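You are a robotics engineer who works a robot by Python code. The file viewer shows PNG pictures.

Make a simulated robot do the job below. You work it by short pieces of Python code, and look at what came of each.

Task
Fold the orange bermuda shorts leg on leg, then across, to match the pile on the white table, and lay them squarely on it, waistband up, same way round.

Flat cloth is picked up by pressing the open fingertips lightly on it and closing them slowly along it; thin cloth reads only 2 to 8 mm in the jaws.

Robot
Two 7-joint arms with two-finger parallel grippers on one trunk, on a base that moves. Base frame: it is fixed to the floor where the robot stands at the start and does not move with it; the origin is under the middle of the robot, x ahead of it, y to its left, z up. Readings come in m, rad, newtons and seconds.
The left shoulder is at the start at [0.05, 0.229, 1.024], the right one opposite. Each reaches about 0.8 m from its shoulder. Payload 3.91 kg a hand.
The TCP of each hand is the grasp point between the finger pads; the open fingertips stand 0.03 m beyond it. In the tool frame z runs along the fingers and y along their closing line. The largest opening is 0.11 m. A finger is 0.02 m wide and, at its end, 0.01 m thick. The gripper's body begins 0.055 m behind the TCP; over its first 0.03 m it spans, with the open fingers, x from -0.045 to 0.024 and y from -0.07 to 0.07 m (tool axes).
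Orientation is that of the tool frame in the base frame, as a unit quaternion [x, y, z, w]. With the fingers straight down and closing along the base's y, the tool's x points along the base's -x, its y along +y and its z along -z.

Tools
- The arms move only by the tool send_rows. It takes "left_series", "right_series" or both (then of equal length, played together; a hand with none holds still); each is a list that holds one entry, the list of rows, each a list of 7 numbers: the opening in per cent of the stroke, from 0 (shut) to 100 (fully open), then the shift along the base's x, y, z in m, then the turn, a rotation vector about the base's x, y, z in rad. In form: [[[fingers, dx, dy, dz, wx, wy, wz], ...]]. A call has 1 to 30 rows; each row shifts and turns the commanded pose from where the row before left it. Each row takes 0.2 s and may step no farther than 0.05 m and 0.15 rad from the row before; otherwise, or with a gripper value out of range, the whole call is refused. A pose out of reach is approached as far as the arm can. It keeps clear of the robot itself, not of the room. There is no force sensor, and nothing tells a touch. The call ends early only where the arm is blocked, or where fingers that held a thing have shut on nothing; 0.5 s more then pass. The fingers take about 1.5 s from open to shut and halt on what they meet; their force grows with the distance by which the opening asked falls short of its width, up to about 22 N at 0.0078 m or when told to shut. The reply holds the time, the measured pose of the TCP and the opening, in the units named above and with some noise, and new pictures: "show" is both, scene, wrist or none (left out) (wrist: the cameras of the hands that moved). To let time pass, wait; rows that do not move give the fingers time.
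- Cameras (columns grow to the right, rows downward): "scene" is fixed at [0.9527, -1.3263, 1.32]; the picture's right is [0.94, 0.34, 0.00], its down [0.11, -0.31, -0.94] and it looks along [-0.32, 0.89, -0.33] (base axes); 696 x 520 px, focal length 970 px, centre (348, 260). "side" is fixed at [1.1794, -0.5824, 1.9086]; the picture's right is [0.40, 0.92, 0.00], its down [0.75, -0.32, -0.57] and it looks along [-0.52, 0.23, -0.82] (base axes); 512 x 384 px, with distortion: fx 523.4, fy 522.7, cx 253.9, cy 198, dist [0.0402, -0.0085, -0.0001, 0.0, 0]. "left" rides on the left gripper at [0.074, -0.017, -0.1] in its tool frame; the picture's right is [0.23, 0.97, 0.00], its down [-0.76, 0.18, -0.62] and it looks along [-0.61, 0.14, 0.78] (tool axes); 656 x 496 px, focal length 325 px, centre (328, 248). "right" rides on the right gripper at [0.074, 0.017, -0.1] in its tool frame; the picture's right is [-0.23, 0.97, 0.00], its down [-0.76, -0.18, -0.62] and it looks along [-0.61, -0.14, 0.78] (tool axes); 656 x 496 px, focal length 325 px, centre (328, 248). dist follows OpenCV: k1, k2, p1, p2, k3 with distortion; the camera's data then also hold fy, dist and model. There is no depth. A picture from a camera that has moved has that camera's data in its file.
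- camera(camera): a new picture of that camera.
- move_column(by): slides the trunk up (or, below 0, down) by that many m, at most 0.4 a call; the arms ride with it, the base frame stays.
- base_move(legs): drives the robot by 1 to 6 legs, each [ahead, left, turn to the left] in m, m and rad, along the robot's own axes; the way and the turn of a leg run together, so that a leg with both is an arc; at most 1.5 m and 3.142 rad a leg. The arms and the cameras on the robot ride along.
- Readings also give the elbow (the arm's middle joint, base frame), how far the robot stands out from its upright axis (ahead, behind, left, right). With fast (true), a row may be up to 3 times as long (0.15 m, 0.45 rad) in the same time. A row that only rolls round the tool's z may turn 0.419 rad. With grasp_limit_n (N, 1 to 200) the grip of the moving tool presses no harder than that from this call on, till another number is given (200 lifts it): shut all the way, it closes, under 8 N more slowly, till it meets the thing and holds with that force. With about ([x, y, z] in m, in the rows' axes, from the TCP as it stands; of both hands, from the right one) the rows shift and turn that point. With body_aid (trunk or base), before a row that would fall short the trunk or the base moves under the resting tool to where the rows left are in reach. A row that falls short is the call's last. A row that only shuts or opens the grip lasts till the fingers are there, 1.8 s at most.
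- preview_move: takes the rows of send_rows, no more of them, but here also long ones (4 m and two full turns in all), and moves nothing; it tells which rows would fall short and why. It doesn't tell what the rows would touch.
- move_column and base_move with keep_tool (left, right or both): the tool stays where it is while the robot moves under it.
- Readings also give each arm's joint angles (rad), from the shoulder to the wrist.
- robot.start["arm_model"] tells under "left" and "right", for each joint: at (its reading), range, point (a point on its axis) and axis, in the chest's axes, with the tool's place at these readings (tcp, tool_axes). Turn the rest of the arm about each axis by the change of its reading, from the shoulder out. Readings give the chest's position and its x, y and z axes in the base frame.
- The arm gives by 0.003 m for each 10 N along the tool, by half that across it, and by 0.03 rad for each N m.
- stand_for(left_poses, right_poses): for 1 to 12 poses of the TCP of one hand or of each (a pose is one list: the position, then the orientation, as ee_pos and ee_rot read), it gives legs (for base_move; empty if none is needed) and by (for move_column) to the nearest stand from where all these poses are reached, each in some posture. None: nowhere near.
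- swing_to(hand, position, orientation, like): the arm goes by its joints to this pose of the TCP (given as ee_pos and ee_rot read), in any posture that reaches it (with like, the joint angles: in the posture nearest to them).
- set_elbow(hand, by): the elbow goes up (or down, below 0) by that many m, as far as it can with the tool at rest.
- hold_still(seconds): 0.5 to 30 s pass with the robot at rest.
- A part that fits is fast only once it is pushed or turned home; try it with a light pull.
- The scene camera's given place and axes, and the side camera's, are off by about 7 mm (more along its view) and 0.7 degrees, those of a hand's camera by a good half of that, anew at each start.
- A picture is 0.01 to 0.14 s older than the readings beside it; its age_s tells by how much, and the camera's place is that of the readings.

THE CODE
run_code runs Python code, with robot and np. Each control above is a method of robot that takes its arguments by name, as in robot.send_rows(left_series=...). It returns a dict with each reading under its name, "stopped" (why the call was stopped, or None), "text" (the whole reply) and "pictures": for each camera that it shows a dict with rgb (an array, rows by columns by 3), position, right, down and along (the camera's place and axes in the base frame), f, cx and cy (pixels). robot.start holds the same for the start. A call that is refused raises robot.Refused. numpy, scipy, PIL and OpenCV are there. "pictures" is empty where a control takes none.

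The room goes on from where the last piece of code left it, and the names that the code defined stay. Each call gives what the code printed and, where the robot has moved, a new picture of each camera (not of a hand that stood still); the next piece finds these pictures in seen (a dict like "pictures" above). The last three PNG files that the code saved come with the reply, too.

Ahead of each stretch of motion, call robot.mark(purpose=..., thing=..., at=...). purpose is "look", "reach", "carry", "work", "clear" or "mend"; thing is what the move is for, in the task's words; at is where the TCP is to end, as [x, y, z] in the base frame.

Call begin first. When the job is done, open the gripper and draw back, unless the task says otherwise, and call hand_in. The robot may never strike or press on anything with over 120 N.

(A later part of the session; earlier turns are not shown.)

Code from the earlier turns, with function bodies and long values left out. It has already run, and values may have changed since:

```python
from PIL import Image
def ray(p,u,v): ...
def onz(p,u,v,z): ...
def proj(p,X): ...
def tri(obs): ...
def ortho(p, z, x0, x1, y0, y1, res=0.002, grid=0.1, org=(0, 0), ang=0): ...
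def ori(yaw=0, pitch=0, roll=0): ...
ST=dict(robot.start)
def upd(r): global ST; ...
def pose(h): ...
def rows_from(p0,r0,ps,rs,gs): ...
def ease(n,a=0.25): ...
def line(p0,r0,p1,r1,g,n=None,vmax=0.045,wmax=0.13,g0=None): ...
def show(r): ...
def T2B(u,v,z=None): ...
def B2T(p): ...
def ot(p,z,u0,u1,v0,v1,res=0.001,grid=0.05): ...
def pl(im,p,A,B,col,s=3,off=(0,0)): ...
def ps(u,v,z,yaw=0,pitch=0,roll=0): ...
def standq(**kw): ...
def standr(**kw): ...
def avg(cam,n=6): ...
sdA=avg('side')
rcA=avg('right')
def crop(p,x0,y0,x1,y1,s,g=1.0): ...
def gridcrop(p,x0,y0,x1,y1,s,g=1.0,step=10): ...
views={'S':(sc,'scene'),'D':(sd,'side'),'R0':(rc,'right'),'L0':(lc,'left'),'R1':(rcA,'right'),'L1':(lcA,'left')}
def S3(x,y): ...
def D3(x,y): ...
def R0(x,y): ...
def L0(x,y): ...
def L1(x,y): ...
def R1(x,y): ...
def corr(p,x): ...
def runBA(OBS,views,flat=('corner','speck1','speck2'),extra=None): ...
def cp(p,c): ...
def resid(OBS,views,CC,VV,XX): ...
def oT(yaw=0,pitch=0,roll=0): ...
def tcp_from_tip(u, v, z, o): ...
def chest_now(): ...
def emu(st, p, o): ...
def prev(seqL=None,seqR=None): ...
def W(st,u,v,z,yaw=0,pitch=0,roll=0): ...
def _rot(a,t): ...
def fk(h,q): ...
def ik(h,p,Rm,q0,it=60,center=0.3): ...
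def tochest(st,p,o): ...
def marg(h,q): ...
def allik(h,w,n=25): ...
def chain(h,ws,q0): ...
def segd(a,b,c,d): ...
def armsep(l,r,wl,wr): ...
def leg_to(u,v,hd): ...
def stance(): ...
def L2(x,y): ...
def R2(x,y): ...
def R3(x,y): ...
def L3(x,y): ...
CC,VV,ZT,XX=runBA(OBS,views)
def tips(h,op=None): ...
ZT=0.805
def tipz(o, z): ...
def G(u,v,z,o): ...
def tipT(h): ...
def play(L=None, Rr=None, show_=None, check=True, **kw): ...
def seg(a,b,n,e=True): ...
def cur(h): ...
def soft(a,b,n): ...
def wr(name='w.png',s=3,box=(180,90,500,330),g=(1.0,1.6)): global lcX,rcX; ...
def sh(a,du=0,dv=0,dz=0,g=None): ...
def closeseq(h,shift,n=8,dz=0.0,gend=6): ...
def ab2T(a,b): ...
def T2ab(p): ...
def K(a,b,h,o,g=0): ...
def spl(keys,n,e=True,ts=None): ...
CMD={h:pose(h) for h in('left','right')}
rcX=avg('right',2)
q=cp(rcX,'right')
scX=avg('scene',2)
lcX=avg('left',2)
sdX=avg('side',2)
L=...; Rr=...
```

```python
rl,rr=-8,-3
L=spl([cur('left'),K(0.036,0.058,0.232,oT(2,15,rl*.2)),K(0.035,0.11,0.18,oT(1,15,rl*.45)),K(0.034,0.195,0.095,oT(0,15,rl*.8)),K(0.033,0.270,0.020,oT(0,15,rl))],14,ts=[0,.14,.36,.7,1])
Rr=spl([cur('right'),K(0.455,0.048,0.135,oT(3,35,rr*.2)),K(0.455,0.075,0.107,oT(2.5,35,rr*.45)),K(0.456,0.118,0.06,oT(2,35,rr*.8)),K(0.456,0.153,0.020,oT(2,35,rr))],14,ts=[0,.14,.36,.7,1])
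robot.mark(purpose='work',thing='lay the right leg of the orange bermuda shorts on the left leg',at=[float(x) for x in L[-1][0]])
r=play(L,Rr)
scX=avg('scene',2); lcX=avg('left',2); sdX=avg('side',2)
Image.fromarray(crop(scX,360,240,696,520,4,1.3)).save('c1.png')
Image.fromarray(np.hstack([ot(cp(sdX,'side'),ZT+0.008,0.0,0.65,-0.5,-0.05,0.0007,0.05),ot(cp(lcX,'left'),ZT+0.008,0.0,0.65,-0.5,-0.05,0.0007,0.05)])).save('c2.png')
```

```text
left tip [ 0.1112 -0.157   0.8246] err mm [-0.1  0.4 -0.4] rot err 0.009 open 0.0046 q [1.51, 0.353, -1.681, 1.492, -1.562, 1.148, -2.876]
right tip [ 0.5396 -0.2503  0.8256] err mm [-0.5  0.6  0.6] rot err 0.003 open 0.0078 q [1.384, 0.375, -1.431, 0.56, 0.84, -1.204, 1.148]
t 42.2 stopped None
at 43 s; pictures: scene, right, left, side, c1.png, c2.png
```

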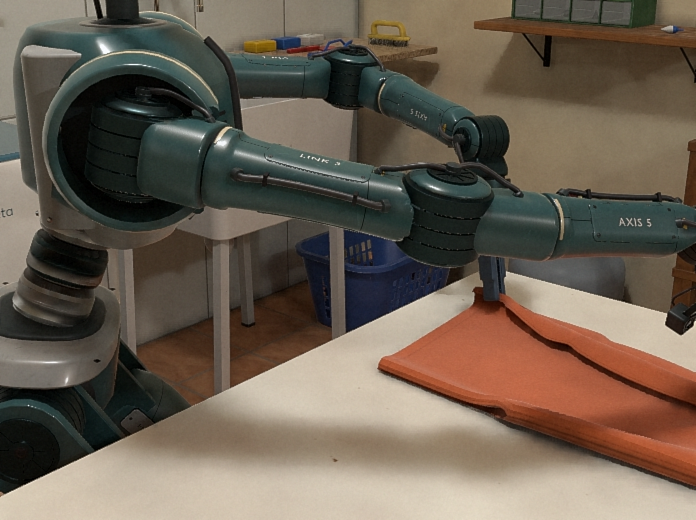

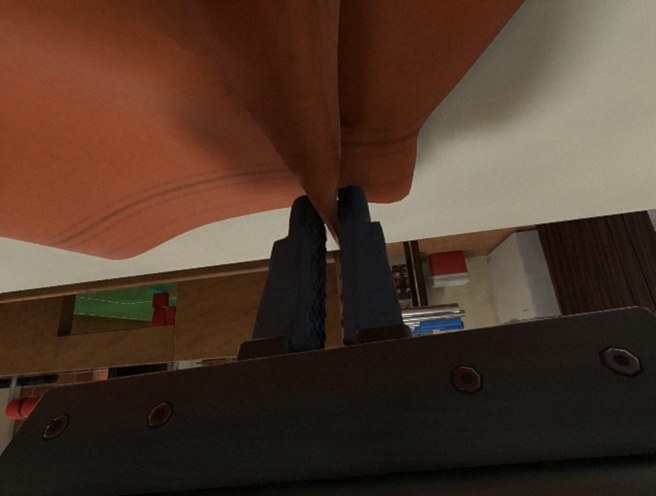

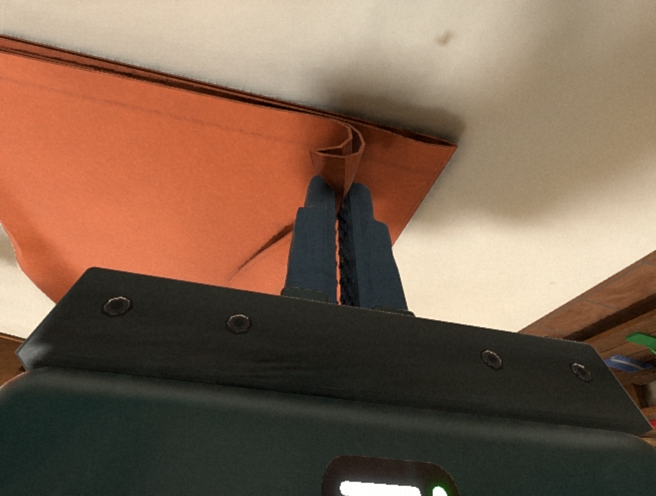

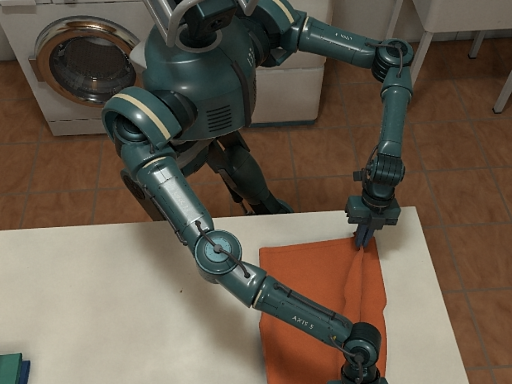

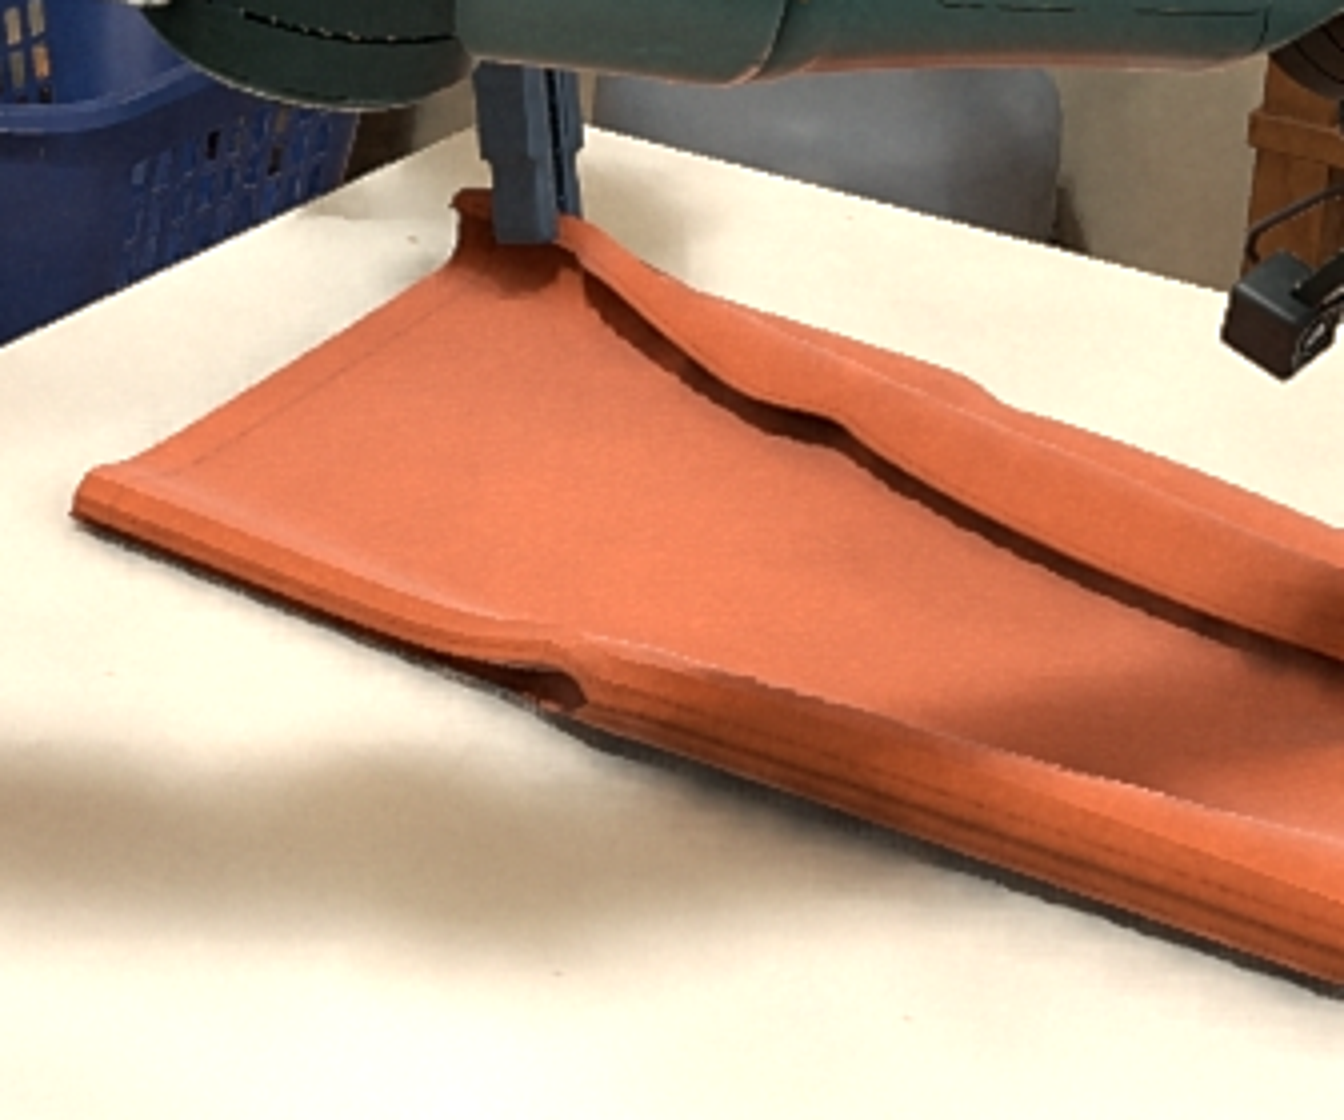

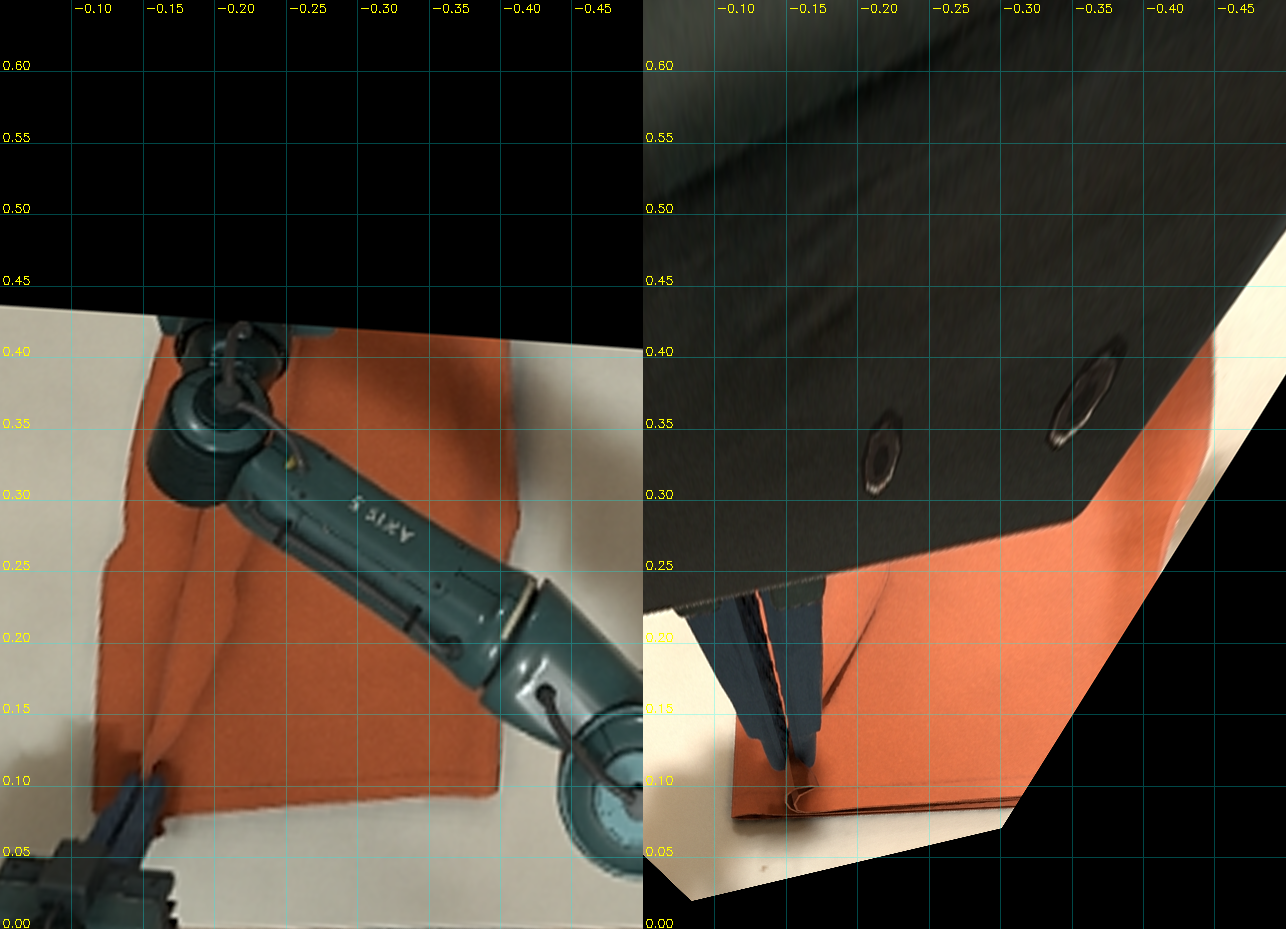

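```python
L=spl([cur('left'),K(0.033,0.280,0.022,oT(1,15,-4),22),K(0.033,0.295,0.025,oT(2,15,2),42),K(0.035,0.345,0.034,oT(4,15,12),45),K(0.035,0.365,0.085,oT(6,15,14),50)],11,False,ts=[0,2,4,8,11])
Rr=spl([cur('right'),K(0.456,0.163,0.022,oT(2,35,1),24),K(0.456,0.178,0.025,oT(2,35,6),42),K(0.452,0.228,0.034,oT(2,33,22),45),K(0.44,0.245,0.085,oT(2,33,25),50)],11,False,ts=[0,2,4,8,11])
robot.mark(purpose='clear',thing='side edge of the orange bermuda shorts',at=[float(x) for x in L[-1][0]])
r=play(L,Rr)
scX=avg('scene',2); lcX=avg('left',2); sdX=avg('side',2)
Image.fromarray(crop(scX,360,240,696,520,4,1.3)).save('c1.png')
```

```text
left tip [ 0.1079 -0.0617  0.8901] err mm [0.1 0.9 0.1] rot err 0.004 open 0.0534 q [1.703, 0.344, -1.765, 1.48, -1.768, 1.297, -2.669]
right tip [ 0.5186 -0.16    0.8903] err mm [-0.6  0.2  0.4] rot err 0.006 open 0.0534 q [1.401, 0.468, -1.274, 0.738, 1.023, -0.951, 1.018]
t 45.2 stopped None
at 45 s; pictures: scene, right, left, side, c1.png
```

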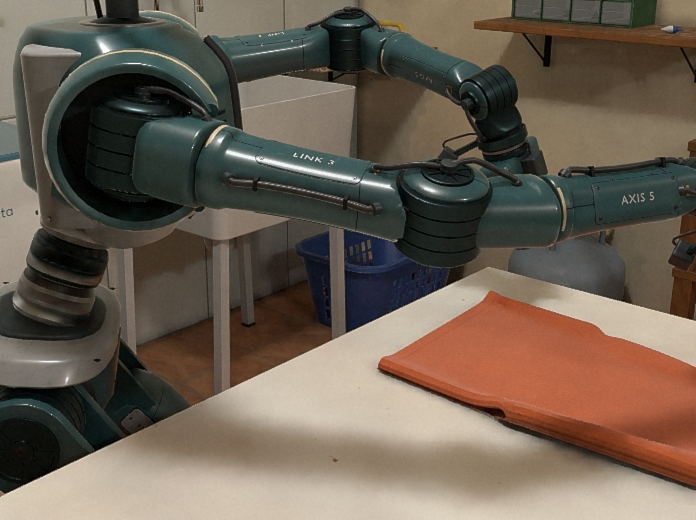

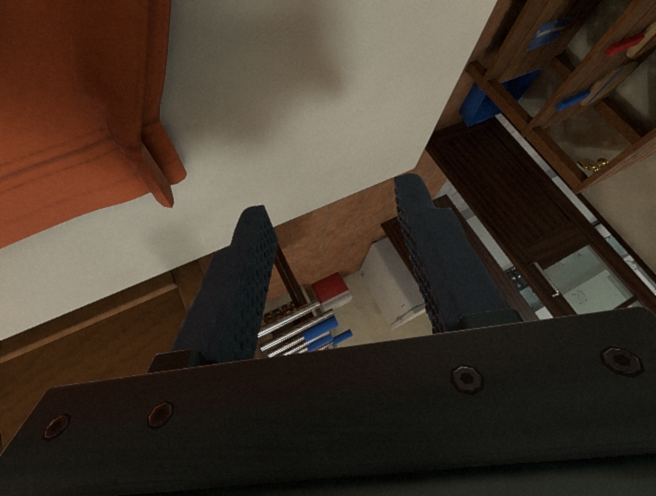

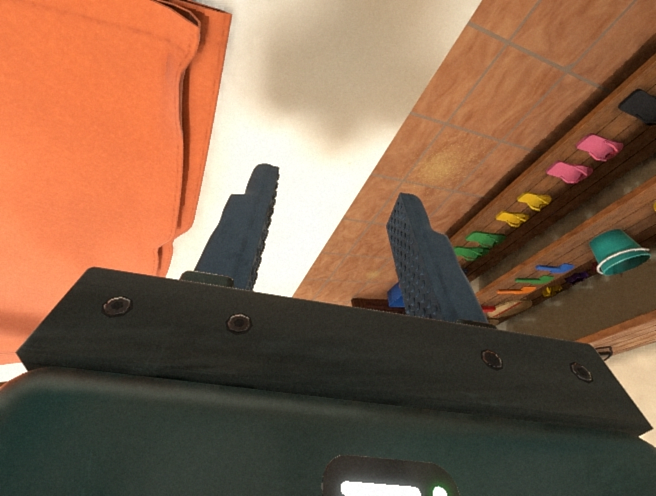

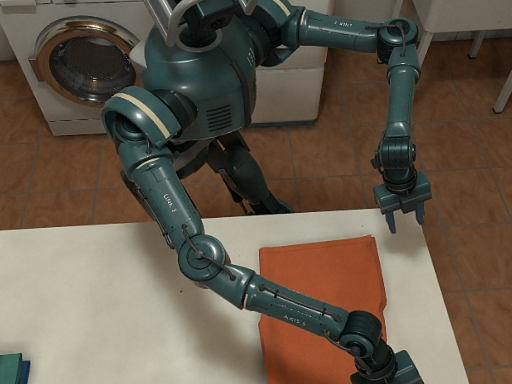

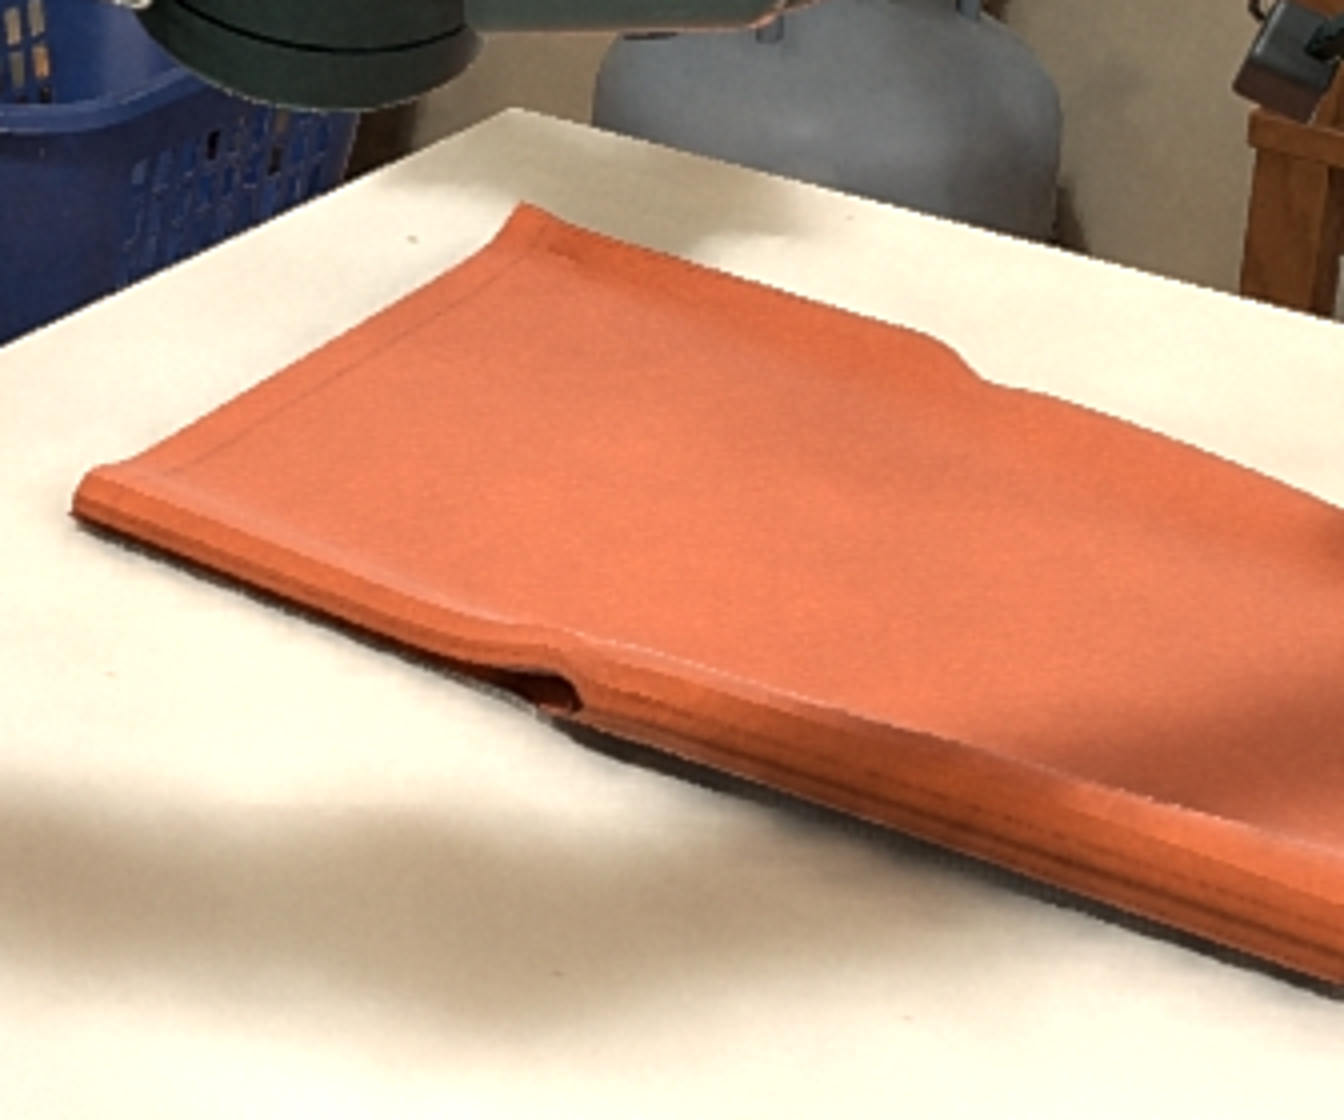

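```python
rcX=avg('right',3); lcX=avg('left',3); sdX=avg('side',4)
Image.fromarray(np.hstack([crop(lcX,0,0,260,300,3,0.95),crop(rcX,0,0,260,300,3,1.8)])).save('c1.png')
Image.fromarray(np.hstack([ot(cp(sdX,'side'),ZT+0.012,0.0,0.65,-0.5,-0.05,0.0007,0.05),ot(cp(rcX,'right'),ZT+0.012,0.0,0.65,-0.5,-0.05,0.0007,0.05)])).save('c2.png')
Image.fromarray(crop(sdA,0,335,60,384,14,2.0)).save('c3.png')
```

```text
at 45 s; pictures: c1.png, c2.png, c3.png
```

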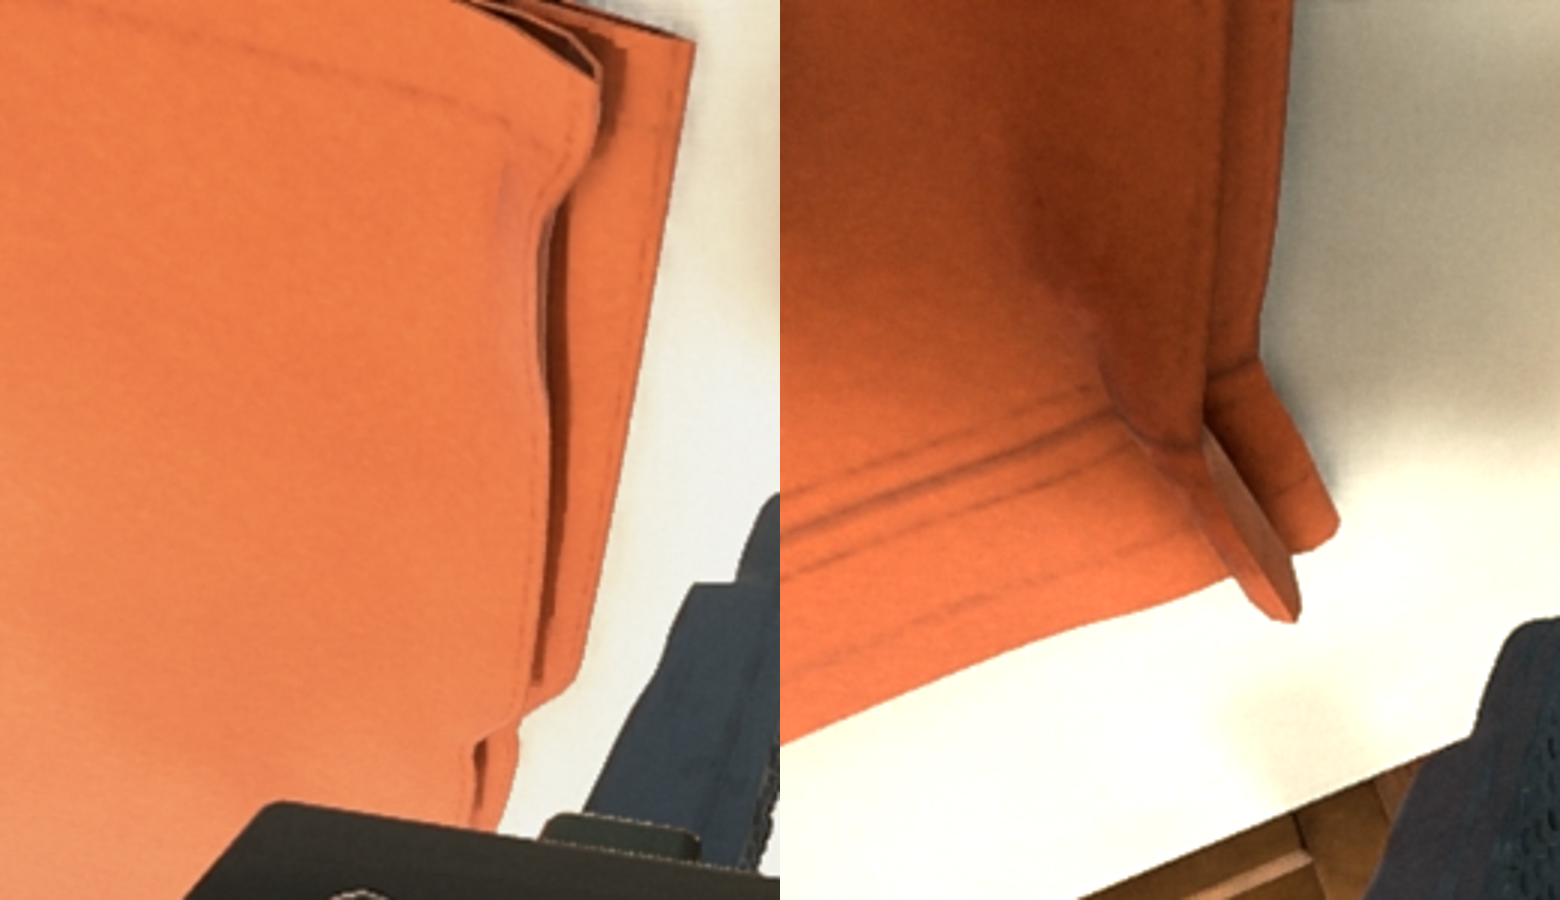

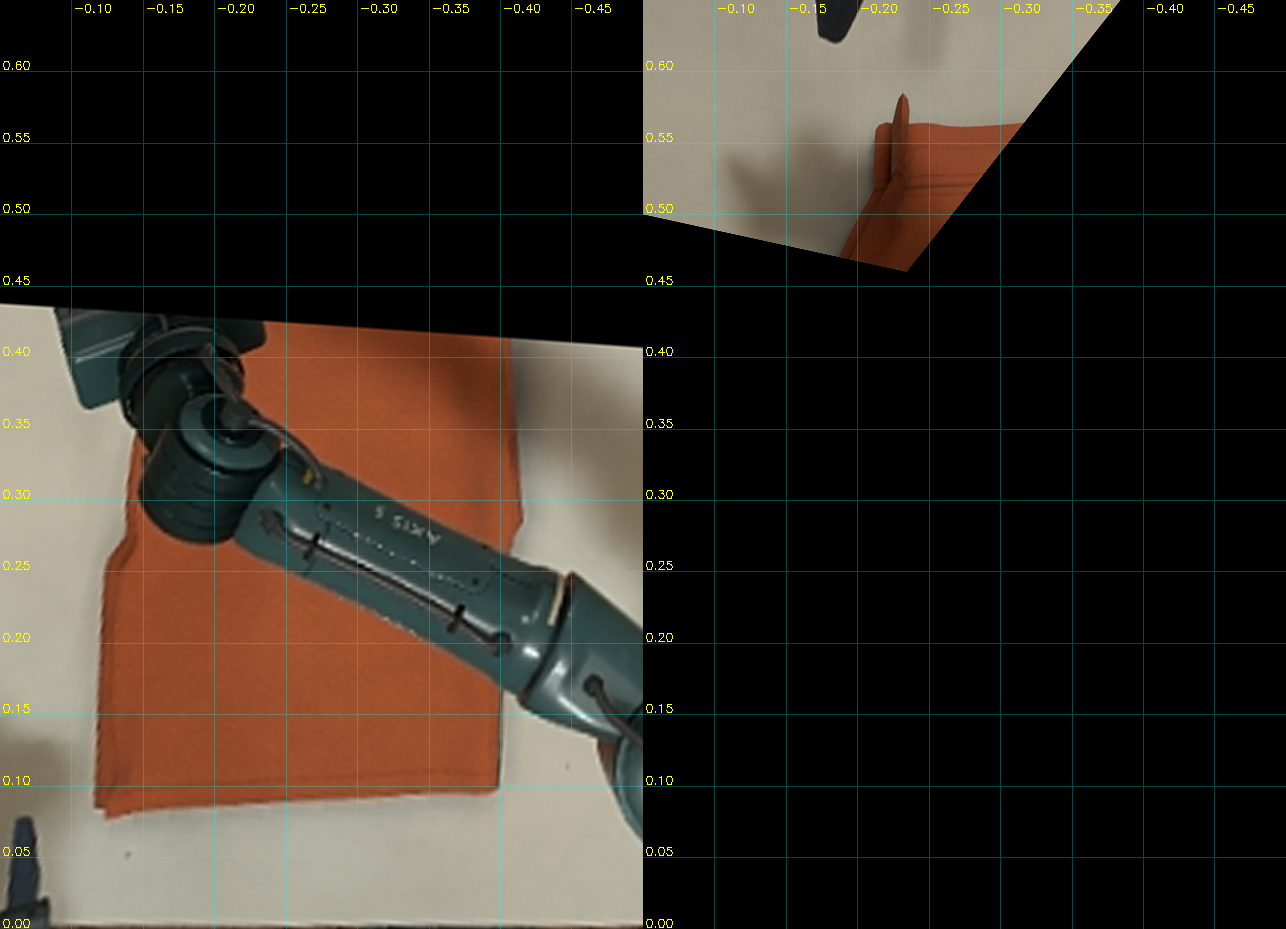

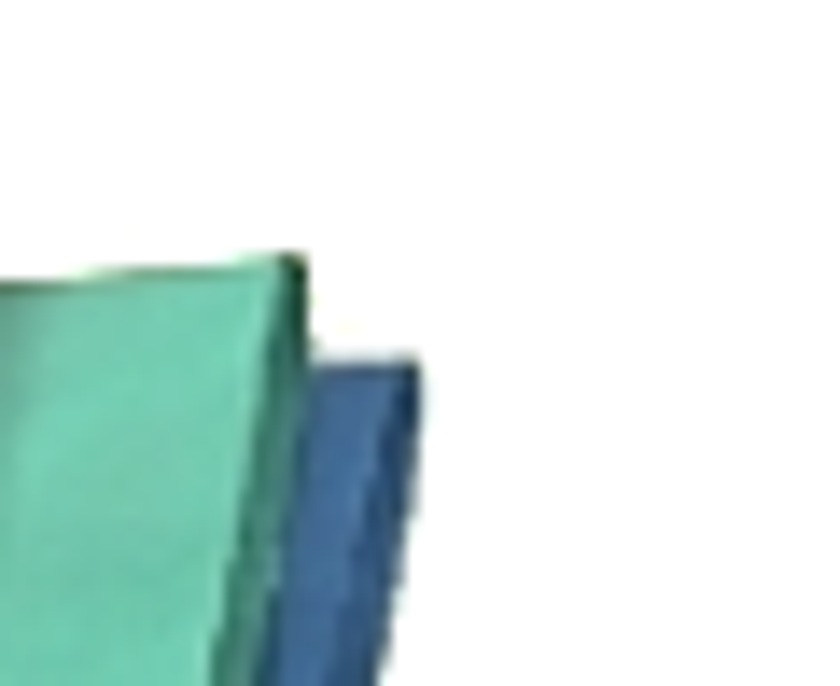

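```python
def vw(k):
    q=corr(views[k][0],CC[views[k][1]])
    if k in VV: q['position']=q['position']+VV[k]
    return q
X,e=tri([(vw('D'),20.6,353.5),(vw('L3'),61.5,218.5),(vw('R1'),185.6,89.5)]); print(B2T(X),e)
X,e=tri([(vw('D'),29.5,360.7),(vw('L3'),91.5,218.5),(vw('R1'),197.5,86.5)]); print(B2T(X),e)
im=ot(vw('R1'),X[2]+0.02,0.25,0.72,-1.28,-0.82,0.0004,0.05).astype(float)
Image.fromarray(np.clip(im*1.6,0,255).astype(np.uint8)).save('pile.png')
Image.fromarray(crop(rcA,50,75,260,225,7,1.9)).save('pile_raw.png')
```

```text
[ 0.3165 -0.9118  0.8266] [0.0004, 0.0003, 0.0006]
[ 0.3276 -0.8974  0.8117] [0.0003, 0.0007, 0.0009]
at 45 s; pictures: pile.png, pile_raw.png
```

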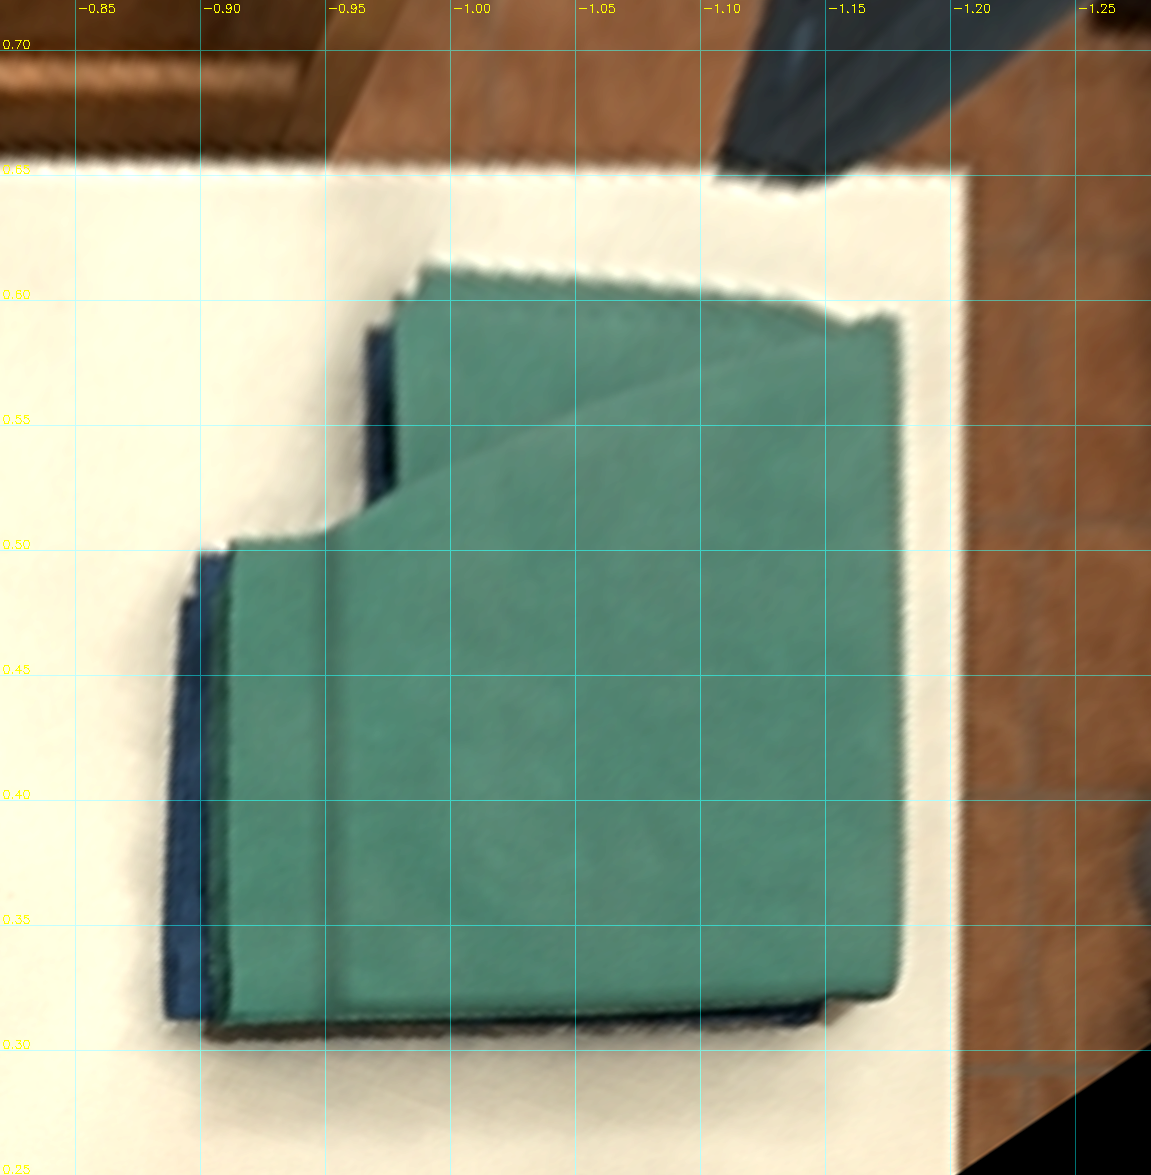

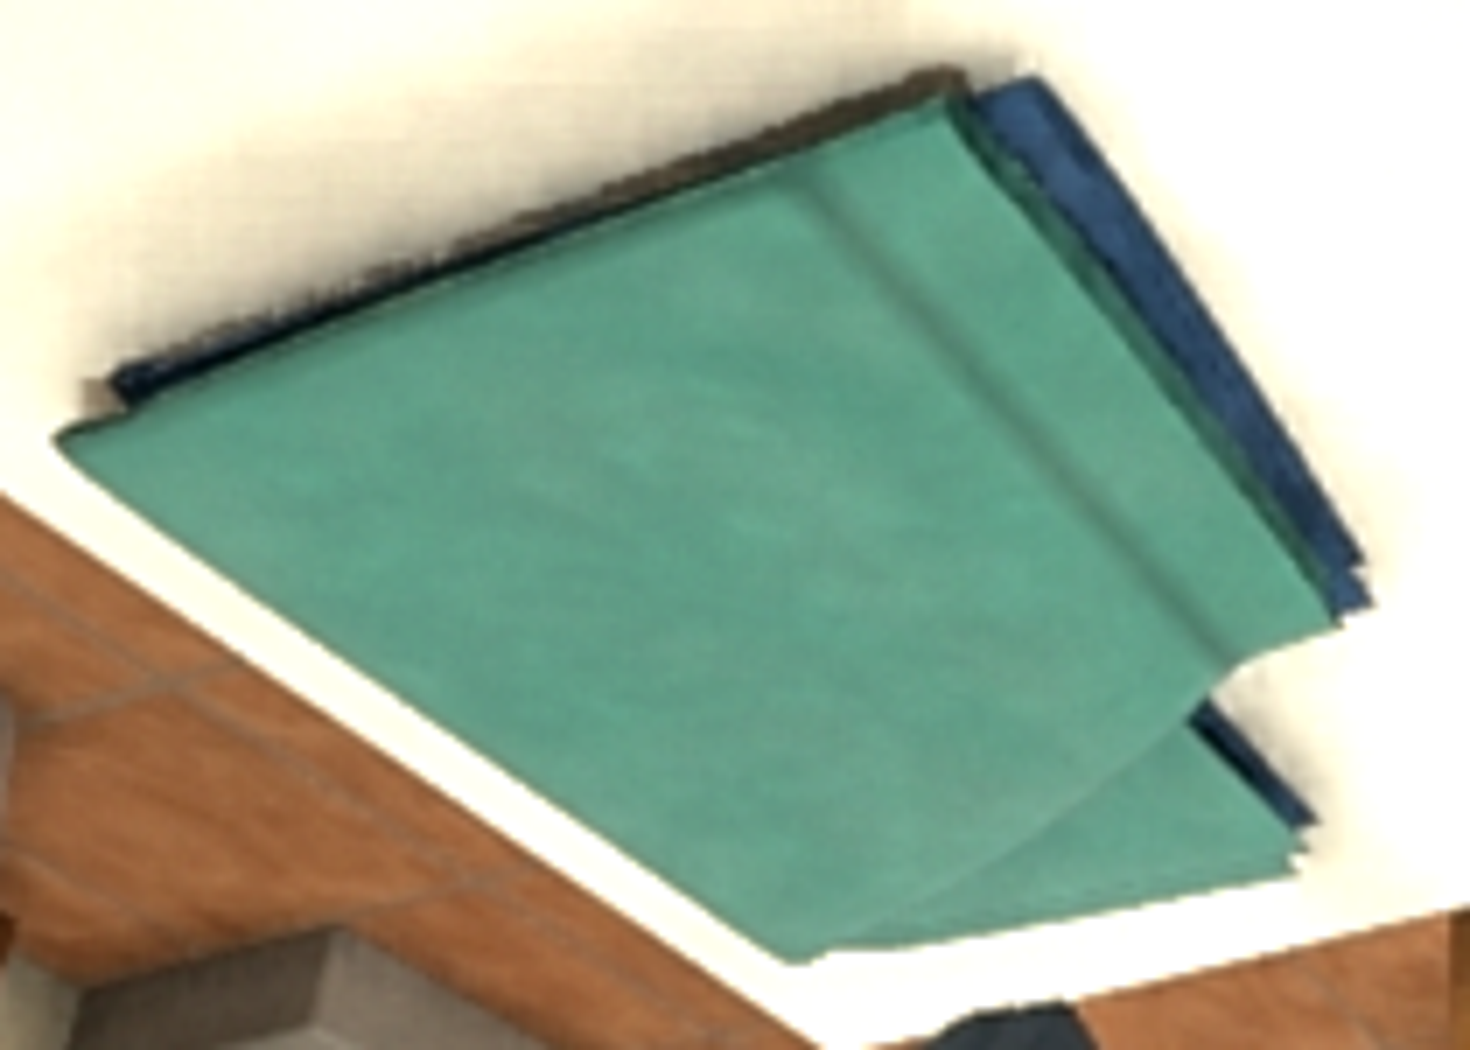

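```python
def Wk(st,a,b,h,o): 
    k=K(a,b,h,o); return (st,k[0],k[1])
def rep(tag,L,Rr,qL0,qR0):
    cl=chain('left',L,qL0); cr=chain('right',Rr,qR0)
    sep=min(armsep(cl[i][2],cr[i][2],tochest(*L[i])[0],tochest(*Rr[i])[0]) for i in range(len(L)))
    f=lambda h,c: (max(x[1] for x in c),min(x[0][3] for x in c),min(np.delete(marg(h,x[0]),3).min() for x in c),max(x[0][3] for x in c))
    print(tag,'L err %.3f q4min %.2f marg %.2f q4max %.2f'%f('left',cl),'| R err %.3f q4min %.2f marg %.2f q4max %.2f'%f('right',cr),'| sep %.2f'%sep)
    return cl,cr
qL2=np.array([1.5,0.9,-1.6,2.0,-1.6,1.3,-0.8]); qR2=np.array([1.4,0.5,-1.5,2.0,1.4,-1.3,-1.0])
for u0,v0,hd in ((-0.175,-0.34,3),(-0.175,-0.34,8),(-0.19,-0.33,5),(-0.19,-0.33,12),(-0.2,-0.31,5)):
    st=(u0,v0,hd,1.10)
    L=[Wk(st,0.015,0.28,0.07,oT(93,0,-7)),Wk(st,0.015,0.28,0,oT(93,0,-7)),Wk(st,0.2,0.28,0.16,oT(93,0,-7)),Wk(st,0.365,0.28,0.02,oT(93,0,-7)),Wk(st,0.43,0.28,0.04,oT(93,0,-25)),Wk(st,0.23,0.265,0,oT(93,35,0))]
    Rr=[Wk(st,0.015,0.07,0.07,oT(93,0,-7)),Wk(st,0.015,0.07,0,oT(93,0,-7)),Wk(st,0.2,0.07,0.16,oT(93,0,-7)),Wk(st,0.365,0.07,0.02,oT(93,0,-7)),Wk(st,0.43,0.07,0.04,oT(93,0,-25)),Wk(st,0.23,0.06,0,oT(93,35,0))]
    cl,cr=rep(st,L,Rr,qL2,qR2); print('    wrists',cl[1][2][5],cr[1][2][5])
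print(np.round([c[0] for c in cl],2)); print(np.round([c[0] for c in cr],2))
print('final')
for hd in (-30,-35,-40,-45):
  for cz in (1.08,1.13):
   for pt in (30,38):
    u0=-(0.16+0.0012*abs(hd)); v0=-1.187+np.sqrt(0.338**2-(0.028-u0)**2)
    st=(u0,round(v0,3),hd,cz)
    L=[W(st,0.57,-0.93,1.08,0,pt,15),W(st,0.57,-1.04,0.97,0,pt,10),W(st,0.57,-1.145,0.86,0,pt,0)]
    Rr=[W(st,0.365,-0.93,1.08,0,pt,25),W(st,0.365,-1.04,0.97,0,pt,25),W(st,0.365,-1.145,0.86,0,pt,25)]
    cl,cr=rep((st,pt),L,Rr,np.array([1.6,0.9,-1.6,1.2,-1.2,1.3,-1.6]),np.array([1.6,0.2,-1.5,0.8,1.0,-1.3,-0.5]))
```

```text
(-0.175, -0.34, 3, 1.1) L err 0.045 q4min 0.99 marg 0.32 q4max 2.51 | R err 0.000 q4min 0.68 marg 0.39 q4max 2.32 | sep 0.17
    wrists [ 0.2579  0.178  -0.079 ] [ 0.2514 -0.0329 -0.0766]
(-0.175, -0.34, 8, 1.1) L err 0.001 q4min 0.81 marg 0.32 q4max 2.51 | R err 0.000 q4min 0.89 marg 0.51 q4max 2.38 | sep 0.17
    wrists [ 0.2653  0.1546 -0.0766] [ 0.2476 -0.0547 -0.0766]
(-0.19, -0.33, 5, 1.1) L err 0.000 q4min 0.78 marg 0.32 q4max 2.49 | R err 0.000 q4min 0.66 marg 0.44 q4max 2.33 | sep 0.17
    wrists [ 0.2709  0.157  -0.0766] [ 0.2642 -0.0529 -0.0766]
(-0.19, -0.33, 12, 1.1) L err 0.000 q4min 0.34 marg 0.30 q4max 2.39 | R err 0.000 q4min 0.94 marg 0.50 q4max 2.43 | sep 0.17
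    wrists [ 0.288   0.1228 -0.0766] [ 0.2557 -0.0847 -0.0766]
(-0.2, -0.31, 5, 1.1) L err 0.000 q4min 0.65 marg 0.30 q4max 2.44 | R err 0.000 q4min 0.62 marg 0.46 q4max 2.35 | sep 0.17
    wrists [ 0.2791  0.1362 -0.0766] [ 0.2724 -0.0737 -0.0766]
[[ 1.71  0.79 -1.74  2.44 -1.68  1.45  0.05]
 [ 1.48  0.78 -1.81  2.4  -1.96  1.42  0.06]
 [ 1.9   0.59 -1.74  1.7  -1.41  1.49 -0.52]
 [ 1.5   0.14 -1.67  0.65 -1.58  1.35 -1.09]
 [ 1.5   0.15 -1.64  0.67 -1.78  1.08 -1.02]
 [ 1.61  0.03 -2.03  1.13 -1.64  1.71 -0.51]]
[[ 1.72  0.52 -1.74  2.35  1.49 -1.45  0.3 ]
 [ 1.52  0.51 -1.83  2.31  1.23 -1.43  0.32]
 [ 1.89  0.46 -1.72  1.66  1.74 -1.5  -0.36]
 [ 1.48  0.06 -1.6   0.62  1.48 -1.38 -0.96]
 [ 1.46  0.07 -1.53  0.64  1.21 -1.15 -0.9 ]
 [ 1.12  0.69 -1.24  1.51  1.68 -1.16 -0.87]]
final
((-0.196, np.float64(-0.934), -30, 1.08), 30) L err 0.021 q4min 0.04 marg 0.29 q4max 0.77 | R err 0.000 q4min 0.82 marg 0.06 q4max 1.13 | sep 0.12
((-0.196, np.float64(-0.934), -30, 1.08), 38) L err 0.000 q4min 0.19 marg 0.34 q4max 1.00 | R err 0.000 q4min 1.04 marg 0.15 q4max 1.29 | sep 0.12
((-0.196, np.float64(-0.934), -30, 1.13), 30) L err 0.027 q4min 0.04 marg 0.29 q4max 0.90 | R err 0.000 q4min 0.93 marg 0.10 q4max 1.15 | sep 0.13
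((-0.196, np.float64(-0.934), -30, 1.13), 38) L err 0.007 q4min 0.15 marg 0.32 q4max 1.10 | R err 0.000 q4min 1.12 marg 0.18 q4max 1.30 | sep 0.13
((-0.202, np.float64(-0.939), -35, 1.08), 30) L err 0.000 q4min 0.16 marg 0.38 q4max 0.91 | R err 0.106 q4min 0.60 marg 0.01 q4max 0.94 | sep 0.13
((-0.202, np.float64(-0.939), -35, 1.08), 38) L err 0.000 q4min 0.63 marg 0.43 q4max 1.11 | R err 0.006 q4min 0.85 marg 0.01 q4max 1.13 | sep 0.12
((-0.202, np.float64(-0.939), -35, 1.13), 30) L err 0.005 q4min 0.13 marg 0.43 q4max 1.02 | R err 0.068 q4min 0.73 marg 0.01 q4max 0.97 | sep 0.14
((-0.202, np.float64(-0.939), -35, 1.13), 38) L err 0.000 q4min 0.54 marg 0.47 q4max 1.20 | R err 0.000 q4min 0.95 marg 0.03 q4max 1.14 | sep 0.13
((-0.208, np.float64(-0.945), -40, 1.08), 30) L err 0.000 q4min 0.62 marg 0.35 q4max 1.02 | R err 0.277 q4min 0.39 marg 0.01 q4max 0.71 | sep 0.14
((-0.208, np.float64(-0.945), -40, 1.08), 38) L err 0.000 q4min 0.84 marg 0.39 q4max 1.21 | R err 0.144 q4min 0.69 marg 0.01 q4max 0.94 | sep 0.13
((-0.208, np.float64(-0.945), -40, 1.13), 30) L err 0.000 q4min 0.56 marg 0.39 q4max 1.13 | R err 0.198 q4min 0.57 marg 0.01 q4max 0.75 | sep 0.15
((-0.208, np.float64(-0.945), -40, 1.13), 38) L err 0.000 q4min 0.78 marg 0.43 q4max 1.29 | R err 0.120 q4min 0.79 marg 0.01 q4max 0.96 | sep 0.14
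((-0.214, np.float64(-0.951), -45, 1.08), 30) L err 0.000 q4min 0.82 marg 0.31 q4max 1.11 | R err 0.387 q4min 0.28 marg 0.01 q4max 0.51 | sep 0.14
((-0.214, np.float64(-0.951), -45, 1.08), 38) L err 0.000 q4min 0.99 marg 0.34 q4max 1.29 | R err 0.289 q4min 0.54 marg 0.01 q4max 0.73 | sep 0.13
((-0.214, np.float64(-0.951), -45, 1.13), 30) L err 0.000 q4min 0.77 marg 0.36 q4max 1.21 | R err 0.368 q4min 0.19 marg 0.01 q4max 0.54 | sep 0.15
((-0.214, np.float64(-0.951), -45, 1.13), 38) L err 0.000 q4min 0.94 marg 0.39 q4max 1.37 | R err 0.232 q4min 0.51 marg 0.01 q4max 0.75 | sep 0.14
at 45 s; pictures: none, as the robot has not moved
```

```python
for st in ((-0.185,-0.335,7,1.10),(-0.195,-0.32,6,1.10)):
    oH=oT(93,0,-8)
    L=[Wk(st,0.15,0.28,0.1,oT(40,5,0)),Wk(st,0.012,0.28,0.08,oH),Wk(st,0.012,0.28,0,oH),Wk(st,0.036,0.28,0,oH),Wk(st,0.2,0.28,0.16,oH),Wk(st,0.365,0.28,0.02,oH),Wk(st,0.43,0.28,0.04,oT(93,0,-25)),Wk(st,0.23,0.265,0.1,oT(93,35,0)),Wk(st,0.23,0.265,0,oT(93,35,0))]
    Rr=[Wk(st,0.25,-0.05,0.12,oT(30,10,0)),Wk(st,0.012,0.07,0.08,oH),Wk(st,0.012,0.07,0,oH),Wk(st,0.036,0.07,0,oH),Wk(st,0.2,0.07,0.16,oH),Wk(st,0.365,0.07,0.02,oH),Wk(st,0.43,0.07,0.04,oT(93,0,-25)),Wk(st,0.23,0.06,0.1,oT(93,35,0)),Wk(st,0.23,0.06,0,oT(93,35,0))]
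    print(st,prev(L,Rr))
```

```text
(-0.185, -0.335, 7, 1.1) every row is in reach
(-0.195, -0.32, 6, 1.1) every row is in reach
at 45 s; pictures: scene, side
```

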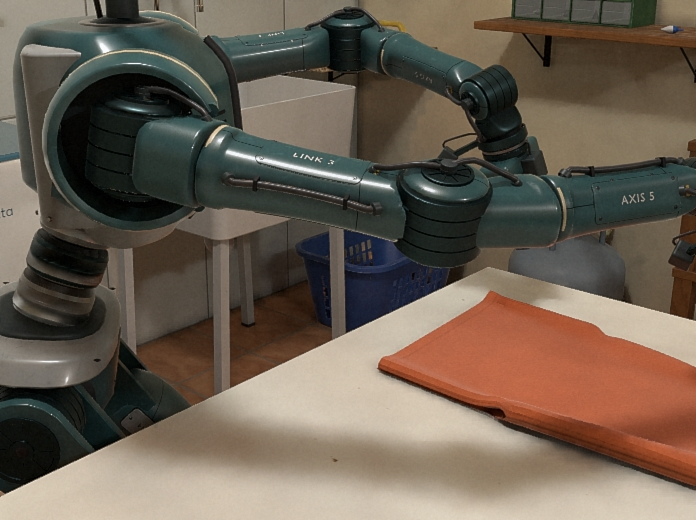

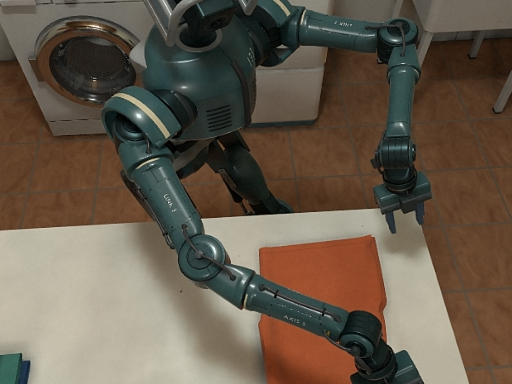

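```python
lg=leg_to(-0.188,-0.334,7); print(lg)
robot.mark(purpose='reach',thing='hems of the orange bermuda shorts',at=[float(x) for x in K(0.012,0.28,0.0,oH)[0]])
r=upd(robot.base_move(legs=[lg])); show(r); print(stance())
CMD={h:pose(h) for h in('left','right')}
print(tipT('left'),tipT('right'))
scX=avg('scene',3); sdX=avg('side',3); lcX=avg('left',2)
Image.fromarray(np.hstack([ot(cp(sdX,'side'),ZT+0.01,0.0,0.65,-0.5,-0.05,0.0007,0.05),ot(cp(lcX,'left'),ZT+0.012,0.0,0.65,-0.5,-0.05,0.0007,0.05)])).save('c2.png')
```

```text
[0.12812858643972994, 0.15913178207057627, -0.7268634123971554]
{'stopped': None, 't': 47.6, 'left_ee_pos': [0.9299, -0.2325, 0.921], 'left_ee_rot': [0.441, 0.879, 0.047, 0.172], 'left_opening': 0.0534, 'right_ee_pos': [1.0328, -0.6349, 0.9185], 'right_ee_rot': [0.411, 0.843, 0.041, 0.344], 'right_opening': 0.0534, 'robot x, y, heading': [0.3676, -0.1618, -0.221], 'stands out': [0.79, 0.3, 0.38, 0.41], 'chest position': [0.3689, -0.1656, 1.1005]}
(np.float64(-0.18903440511063824), np.float64(-0.33489963225489977), np.float64(6.602147516328802), np.float64(1.1005))
[ 0.373  -0.2112  0.8903] [ 0.6122 -0.5584  0.8902]
at 48 s; pictures: scene, right, left, side, c2.png
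```

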